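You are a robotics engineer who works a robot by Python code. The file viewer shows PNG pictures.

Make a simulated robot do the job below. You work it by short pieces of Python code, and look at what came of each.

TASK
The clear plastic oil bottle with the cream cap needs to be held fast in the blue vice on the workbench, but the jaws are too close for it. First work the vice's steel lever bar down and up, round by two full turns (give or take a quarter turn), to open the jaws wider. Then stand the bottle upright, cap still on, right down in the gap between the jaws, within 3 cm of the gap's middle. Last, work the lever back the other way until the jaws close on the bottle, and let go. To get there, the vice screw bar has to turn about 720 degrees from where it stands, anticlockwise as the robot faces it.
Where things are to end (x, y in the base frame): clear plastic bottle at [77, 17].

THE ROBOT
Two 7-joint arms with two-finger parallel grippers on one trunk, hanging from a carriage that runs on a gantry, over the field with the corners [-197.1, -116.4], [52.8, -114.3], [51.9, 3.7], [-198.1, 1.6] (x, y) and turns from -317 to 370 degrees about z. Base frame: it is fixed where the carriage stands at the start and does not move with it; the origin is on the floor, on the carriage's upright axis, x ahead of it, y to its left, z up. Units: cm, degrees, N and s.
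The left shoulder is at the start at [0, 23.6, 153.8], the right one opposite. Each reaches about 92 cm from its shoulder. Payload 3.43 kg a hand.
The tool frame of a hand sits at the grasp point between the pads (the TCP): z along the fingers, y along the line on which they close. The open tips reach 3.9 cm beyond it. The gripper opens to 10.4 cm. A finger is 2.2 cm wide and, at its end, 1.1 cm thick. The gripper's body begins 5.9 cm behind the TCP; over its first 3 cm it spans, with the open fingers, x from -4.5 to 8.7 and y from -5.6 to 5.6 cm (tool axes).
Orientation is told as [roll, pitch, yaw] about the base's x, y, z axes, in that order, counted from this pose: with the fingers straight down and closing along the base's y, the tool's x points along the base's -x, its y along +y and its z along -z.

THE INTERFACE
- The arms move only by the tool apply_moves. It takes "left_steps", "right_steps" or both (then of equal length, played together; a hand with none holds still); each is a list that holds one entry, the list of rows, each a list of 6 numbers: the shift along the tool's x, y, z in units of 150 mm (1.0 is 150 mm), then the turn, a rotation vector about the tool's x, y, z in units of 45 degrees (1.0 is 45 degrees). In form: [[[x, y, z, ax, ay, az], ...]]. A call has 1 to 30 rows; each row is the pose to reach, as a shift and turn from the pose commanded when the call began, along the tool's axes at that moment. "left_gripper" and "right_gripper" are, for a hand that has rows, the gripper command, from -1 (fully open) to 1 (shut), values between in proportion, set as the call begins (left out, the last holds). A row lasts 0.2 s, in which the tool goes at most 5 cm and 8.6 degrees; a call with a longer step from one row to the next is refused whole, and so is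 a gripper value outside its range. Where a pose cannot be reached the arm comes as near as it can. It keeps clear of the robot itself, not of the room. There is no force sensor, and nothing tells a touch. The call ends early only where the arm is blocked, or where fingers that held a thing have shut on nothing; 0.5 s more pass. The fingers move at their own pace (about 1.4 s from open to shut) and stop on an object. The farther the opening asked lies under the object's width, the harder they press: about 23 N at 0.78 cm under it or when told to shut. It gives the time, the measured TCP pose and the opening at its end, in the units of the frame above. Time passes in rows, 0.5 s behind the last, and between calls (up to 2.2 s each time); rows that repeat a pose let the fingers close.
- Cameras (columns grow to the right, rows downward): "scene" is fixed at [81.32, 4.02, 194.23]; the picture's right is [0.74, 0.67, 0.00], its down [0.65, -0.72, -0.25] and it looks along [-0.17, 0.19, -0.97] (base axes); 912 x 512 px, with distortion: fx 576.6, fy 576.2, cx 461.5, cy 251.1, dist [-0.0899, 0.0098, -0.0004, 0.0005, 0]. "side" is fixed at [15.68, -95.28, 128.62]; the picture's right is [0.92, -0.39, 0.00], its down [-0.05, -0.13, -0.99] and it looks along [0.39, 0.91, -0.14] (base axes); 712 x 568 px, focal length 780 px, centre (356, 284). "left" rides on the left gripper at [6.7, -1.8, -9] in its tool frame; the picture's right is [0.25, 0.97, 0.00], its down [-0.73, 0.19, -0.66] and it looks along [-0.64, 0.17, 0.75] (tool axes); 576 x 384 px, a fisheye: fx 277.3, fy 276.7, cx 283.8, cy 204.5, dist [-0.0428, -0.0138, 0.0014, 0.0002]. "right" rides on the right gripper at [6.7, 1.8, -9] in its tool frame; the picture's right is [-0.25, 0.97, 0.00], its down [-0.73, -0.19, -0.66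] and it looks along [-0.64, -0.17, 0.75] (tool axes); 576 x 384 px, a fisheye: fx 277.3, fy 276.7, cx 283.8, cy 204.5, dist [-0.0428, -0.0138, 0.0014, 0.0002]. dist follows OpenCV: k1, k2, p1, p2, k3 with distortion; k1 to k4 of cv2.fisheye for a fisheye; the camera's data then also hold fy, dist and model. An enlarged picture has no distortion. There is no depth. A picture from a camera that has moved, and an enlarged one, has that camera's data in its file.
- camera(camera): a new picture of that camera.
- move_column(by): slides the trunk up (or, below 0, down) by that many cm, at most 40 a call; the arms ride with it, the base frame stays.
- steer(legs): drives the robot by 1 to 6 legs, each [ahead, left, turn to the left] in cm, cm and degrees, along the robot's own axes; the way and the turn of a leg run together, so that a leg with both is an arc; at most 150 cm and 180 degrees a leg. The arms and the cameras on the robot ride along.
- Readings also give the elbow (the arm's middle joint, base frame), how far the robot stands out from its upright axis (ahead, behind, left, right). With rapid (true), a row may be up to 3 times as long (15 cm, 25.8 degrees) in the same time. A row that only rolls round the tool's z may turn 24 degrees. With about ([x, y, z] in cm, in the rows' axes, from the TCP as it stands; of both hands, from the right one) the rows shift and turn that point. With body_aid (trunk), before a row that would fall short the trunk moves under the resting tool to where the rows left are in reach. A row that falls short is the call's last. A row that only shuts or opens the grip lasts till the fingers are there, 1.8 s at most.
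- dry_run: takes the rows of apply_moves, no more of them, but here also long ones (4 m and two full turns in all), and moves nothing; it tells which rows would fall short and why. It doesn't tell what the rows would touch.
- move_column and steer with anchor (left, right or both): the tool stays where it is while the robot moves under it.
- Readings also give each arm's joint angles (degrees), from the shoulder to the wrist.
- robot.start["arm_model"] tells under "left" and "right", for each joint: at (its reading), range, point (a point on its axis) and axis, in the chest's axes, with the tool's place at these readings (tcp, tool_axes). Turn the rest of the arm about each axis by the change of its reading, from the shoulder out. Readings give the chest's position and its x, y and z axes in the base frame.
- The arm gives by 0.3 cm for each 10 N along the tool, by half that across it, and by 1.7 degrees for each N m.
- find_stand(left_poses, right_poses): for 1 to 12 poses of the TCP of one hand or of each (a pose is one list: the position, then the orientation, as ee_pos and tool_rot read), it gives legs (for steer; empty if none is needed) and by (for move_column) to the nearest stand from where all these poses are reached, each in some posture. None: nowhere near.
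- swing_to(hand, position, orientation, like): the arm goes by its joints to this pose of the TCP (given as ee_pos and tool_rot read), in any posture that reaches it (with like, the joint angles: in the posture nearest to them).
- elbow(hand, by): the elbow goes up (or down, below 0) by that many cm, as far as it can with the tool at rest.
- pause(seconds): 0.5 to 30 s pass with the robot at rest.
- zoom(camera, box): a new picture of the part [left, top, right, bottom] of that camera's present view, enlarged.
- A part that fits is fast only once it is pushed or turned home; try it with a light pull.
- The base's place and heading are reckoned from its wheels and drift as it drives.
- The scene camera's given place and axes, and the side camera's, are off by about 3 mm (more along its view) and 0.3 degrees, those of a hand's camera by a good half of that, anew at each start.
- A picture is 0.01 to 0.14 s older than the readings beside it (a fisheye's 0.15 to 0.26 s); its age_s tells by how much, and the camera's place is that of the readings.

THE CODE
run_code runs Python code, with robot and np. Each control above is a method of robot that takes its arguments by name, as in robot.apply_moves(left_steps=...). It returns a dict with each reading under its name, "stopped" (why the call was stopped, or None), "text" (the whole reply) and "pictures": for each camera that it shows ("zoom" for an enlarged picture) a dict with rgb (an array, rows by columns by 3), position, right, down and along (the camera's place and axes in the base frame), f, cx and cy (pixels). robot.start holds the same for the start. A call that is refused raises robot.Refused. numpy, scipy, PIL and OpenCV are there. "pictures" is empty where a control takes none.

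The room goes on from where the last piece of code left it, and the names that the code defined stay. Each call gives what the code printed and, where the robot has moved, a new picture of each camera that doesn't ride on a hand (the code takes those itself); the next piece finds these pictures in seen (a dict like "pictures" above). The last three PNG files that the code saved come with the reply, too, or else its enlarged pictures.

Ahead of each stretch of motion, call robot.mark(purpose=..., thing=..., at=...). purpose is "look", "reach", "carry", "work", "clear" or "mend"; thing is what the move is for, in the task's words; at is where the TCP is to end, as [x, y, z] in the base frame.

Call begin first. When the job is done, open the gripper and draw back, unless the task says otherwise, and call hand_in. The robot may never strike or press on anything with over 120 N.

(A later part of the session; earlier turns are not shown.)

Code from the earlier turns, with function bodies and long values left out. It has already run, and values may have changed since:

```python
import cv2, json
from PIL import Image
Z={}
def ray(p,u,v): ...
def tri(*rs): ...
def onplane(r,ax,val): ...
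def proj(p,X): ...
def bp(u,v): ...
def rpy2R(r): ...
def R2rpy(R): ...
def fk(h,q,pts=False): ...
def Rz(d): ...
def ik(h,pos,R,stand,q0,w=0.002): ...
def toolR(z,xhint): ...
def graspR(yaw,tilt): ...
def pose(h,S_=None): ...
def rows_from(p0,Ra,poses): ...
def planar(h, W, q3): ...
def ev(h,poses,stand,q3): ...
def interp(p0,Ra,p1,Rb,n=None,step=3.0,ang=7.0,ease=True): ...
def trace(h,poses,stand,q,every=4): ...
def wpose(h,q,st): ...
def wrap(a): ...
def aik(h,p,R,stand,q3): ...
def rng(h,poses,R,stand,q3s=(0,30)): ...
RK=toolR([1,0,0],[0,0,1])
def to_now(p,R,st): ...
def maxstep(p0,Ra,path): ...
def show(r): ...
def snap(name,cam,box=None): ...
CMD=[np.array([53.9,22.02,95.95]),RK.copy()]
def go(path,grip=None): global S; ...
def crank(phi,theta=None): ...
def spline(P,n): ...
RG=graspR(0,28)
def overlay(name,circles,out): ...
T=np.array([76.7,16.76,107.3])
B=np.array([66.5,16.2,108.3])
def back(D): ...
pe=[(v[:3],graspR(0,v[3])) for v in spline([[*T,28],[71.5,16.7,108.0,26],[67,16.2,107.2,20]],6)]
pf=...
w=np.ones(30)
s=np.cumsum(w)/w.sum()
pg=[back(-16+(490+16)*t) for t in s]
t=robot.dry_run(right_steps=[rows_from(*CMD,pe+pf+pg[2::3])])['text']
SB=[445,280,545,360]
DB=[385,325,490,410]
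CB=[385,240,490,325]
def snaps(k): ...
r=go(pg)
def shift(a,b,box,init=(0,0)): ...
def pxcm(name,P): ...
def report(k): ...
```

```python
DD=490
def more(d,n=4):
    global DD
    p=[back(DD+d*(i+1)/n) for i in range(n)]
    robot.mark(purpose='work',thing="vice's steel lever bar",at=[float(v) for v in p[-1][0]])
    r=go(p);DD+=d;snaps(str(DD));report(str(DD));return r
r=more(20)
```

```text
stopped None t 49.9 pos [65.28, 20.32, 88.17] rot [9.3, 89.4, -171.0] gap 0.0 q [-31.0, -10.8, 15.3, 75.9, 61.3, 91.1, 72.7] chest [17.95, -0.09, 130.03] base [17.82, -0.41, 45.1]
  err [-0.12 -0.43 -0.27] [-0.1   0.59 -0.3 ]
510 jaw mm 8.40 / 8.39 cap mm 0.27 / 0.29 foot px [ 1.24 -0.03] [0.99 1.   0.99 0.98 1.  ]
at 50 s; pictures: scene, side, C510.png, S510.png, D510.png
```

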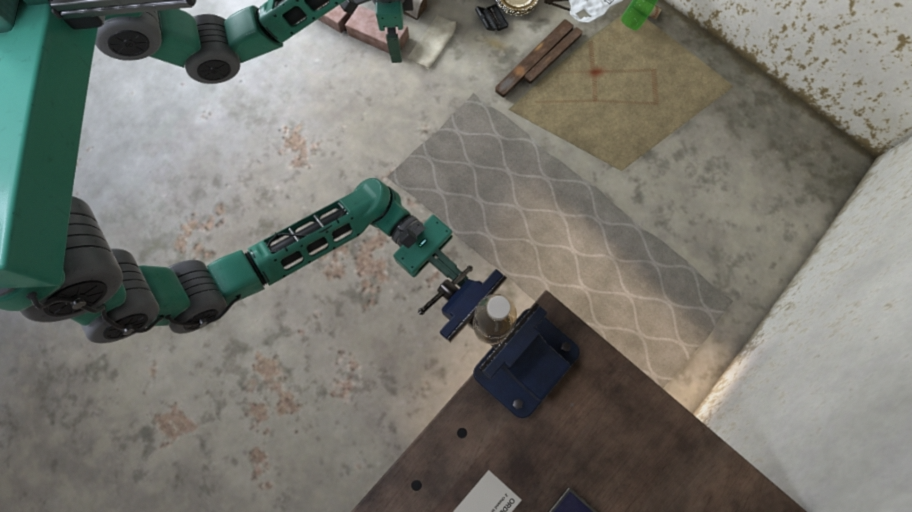

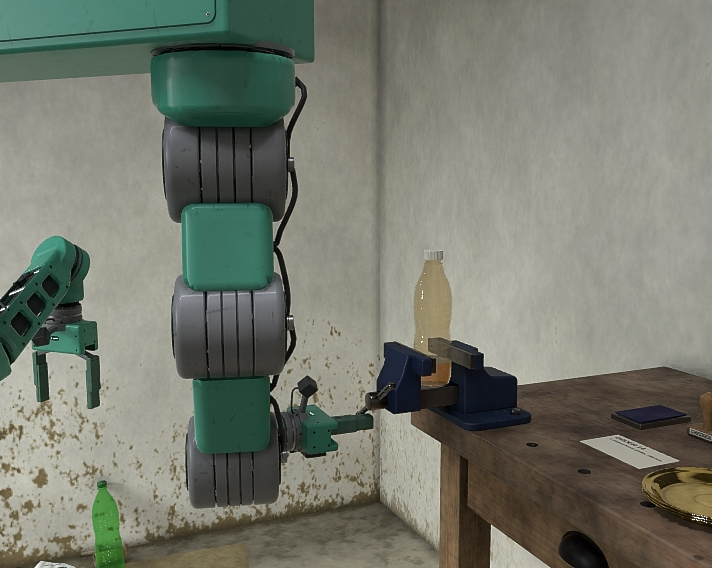

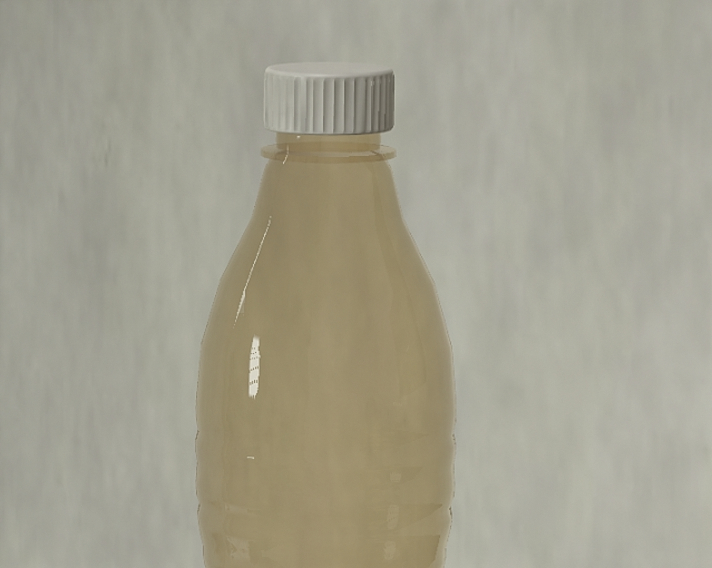

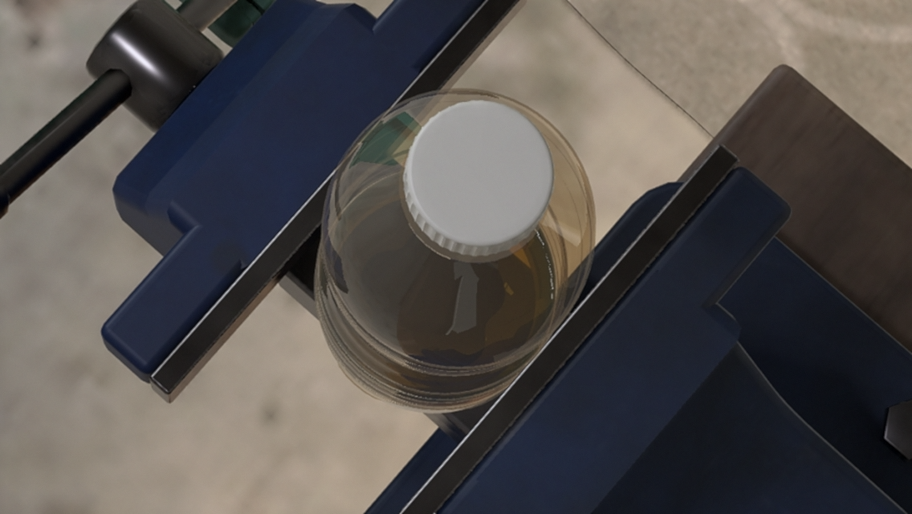

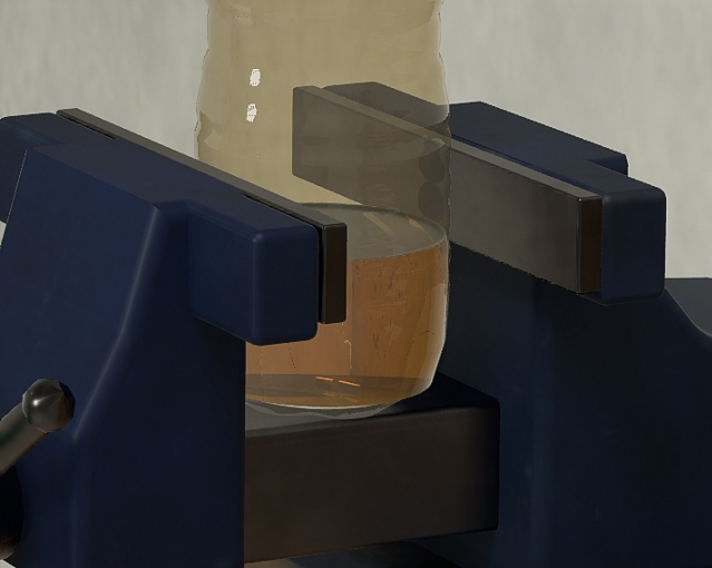

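```python
E=np.array([53,18.5,88.5])
robot.mark(purpose='clear',thing="vice's steel lever bar",at=E.tolist())
b=back(494)[0]
r=go([back(503),(back(497)[0]+[-.3,0,0],RK),(b+[-1.8,0,0],RK),(b+[-4,-.1,.1],RK),(b+[-5.5,-.2,.2],RK)])
r=go(interp(CMD[0],RK,E,RK,n=7),-1)
snaps('end');report('end')
print('ball shift px',shift('D510','Dend',(20,378,76,434)))
cap,e=tri(ray(Z['Send'],481,173),ray(Z['Cend'],329,68));print('cap',cap,e,'foot',onplane(ray(Z['Dend'],323,150),1,cap[1]))
snap('fin','side',[330,235,560,440]);
```

```text
stopped None t 51.4 pos [59.72, 19.3, 87.66] rot [-13.5, 89.6, 166.6] gap 0.0 q [-39.1, -14.9, 15.7, 78.9, 57.9, 101.5, 69.0] chest [17.89, -0.07, 129.95] base [17.82, -0.4, 45.1]
  err [-0.15  0.08 -0.01] [0.09 0.39 0.1 ]
stopped None t 53.2 pos [53.06, 18.55, 88.44] rot [11.0, 89.8, -169.1] gap 10.42 q [-49.9, -17.2, 17.0, 80.9, 51.9, 116.8, 60.2] chest [17.88, -0.07, 129.95] base [17.82, -0.4, 45.1]
  err [ 0.06  0.05 -0.06] [-0.04  0.2  -0.1 ]
end jaw mm 8.40 / 8.39 cap mm 0.30 / 0.28 foot px [1.22 0.06] [0.99 1.   0.99 0.99 1.  ]
ball shift px (array([0.06, 0.17], dtype=float32), 0.9806249822819516)
cap [ 76.81  16.54 116.61] [0.11, 0.11] foot [ 76.77  16.54 100.43]
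at 53 s; pictures: scene, side, Send.png, Dend.png, fin.png
```

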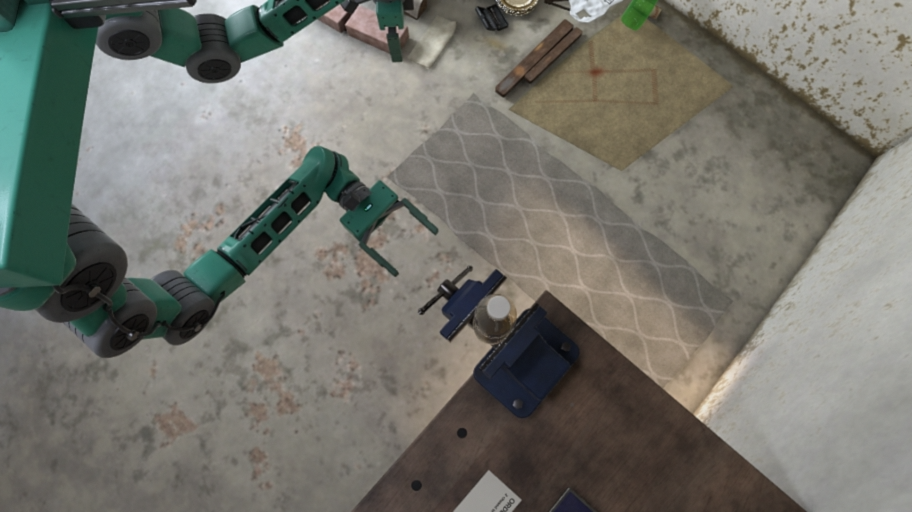

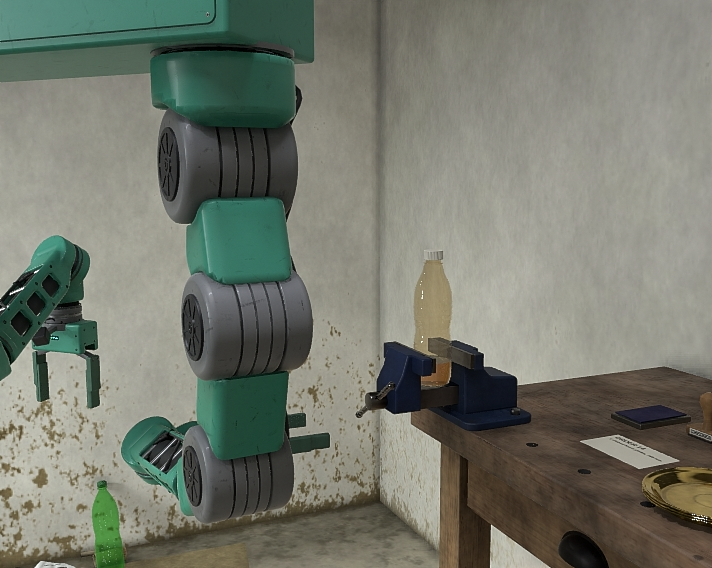

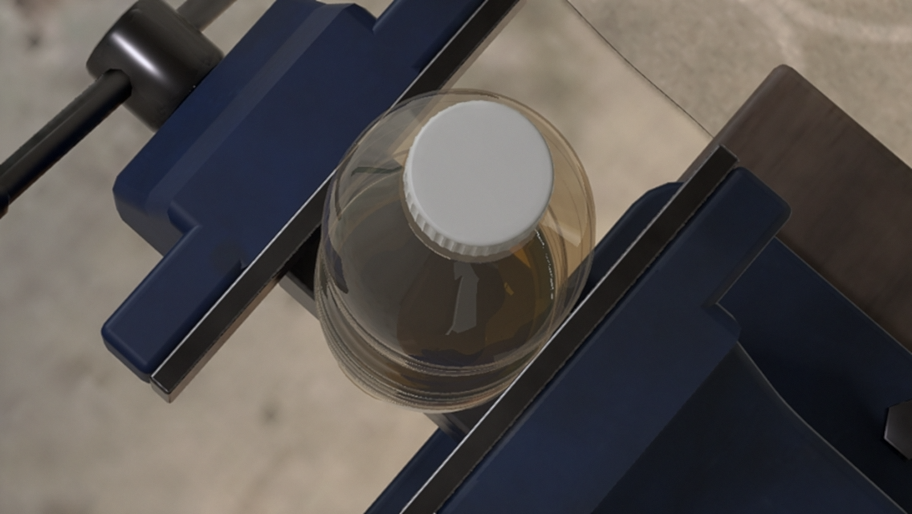

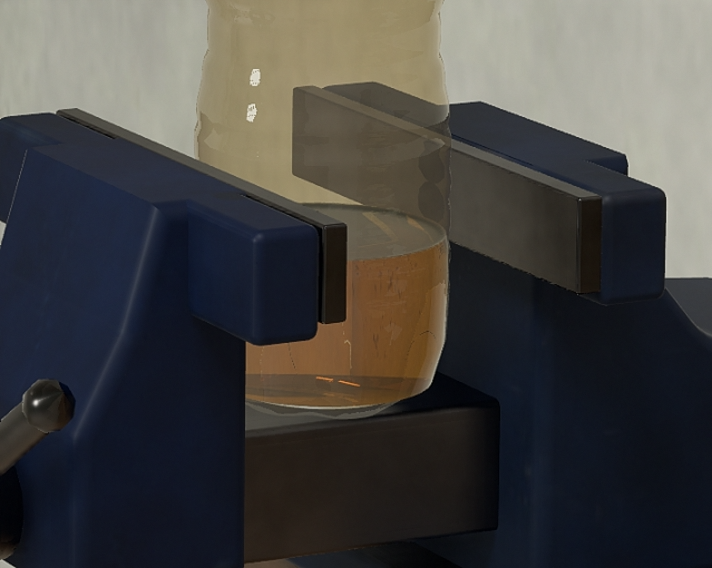

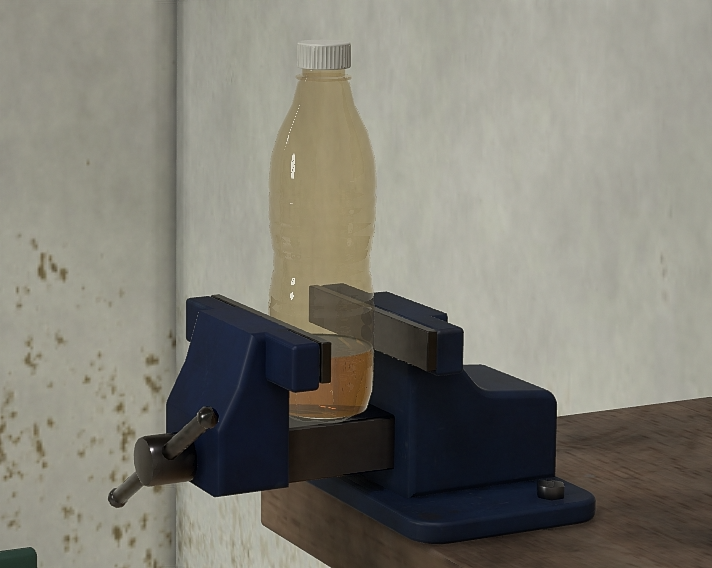

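Request:
hand_in()

```text
Handed in.
```

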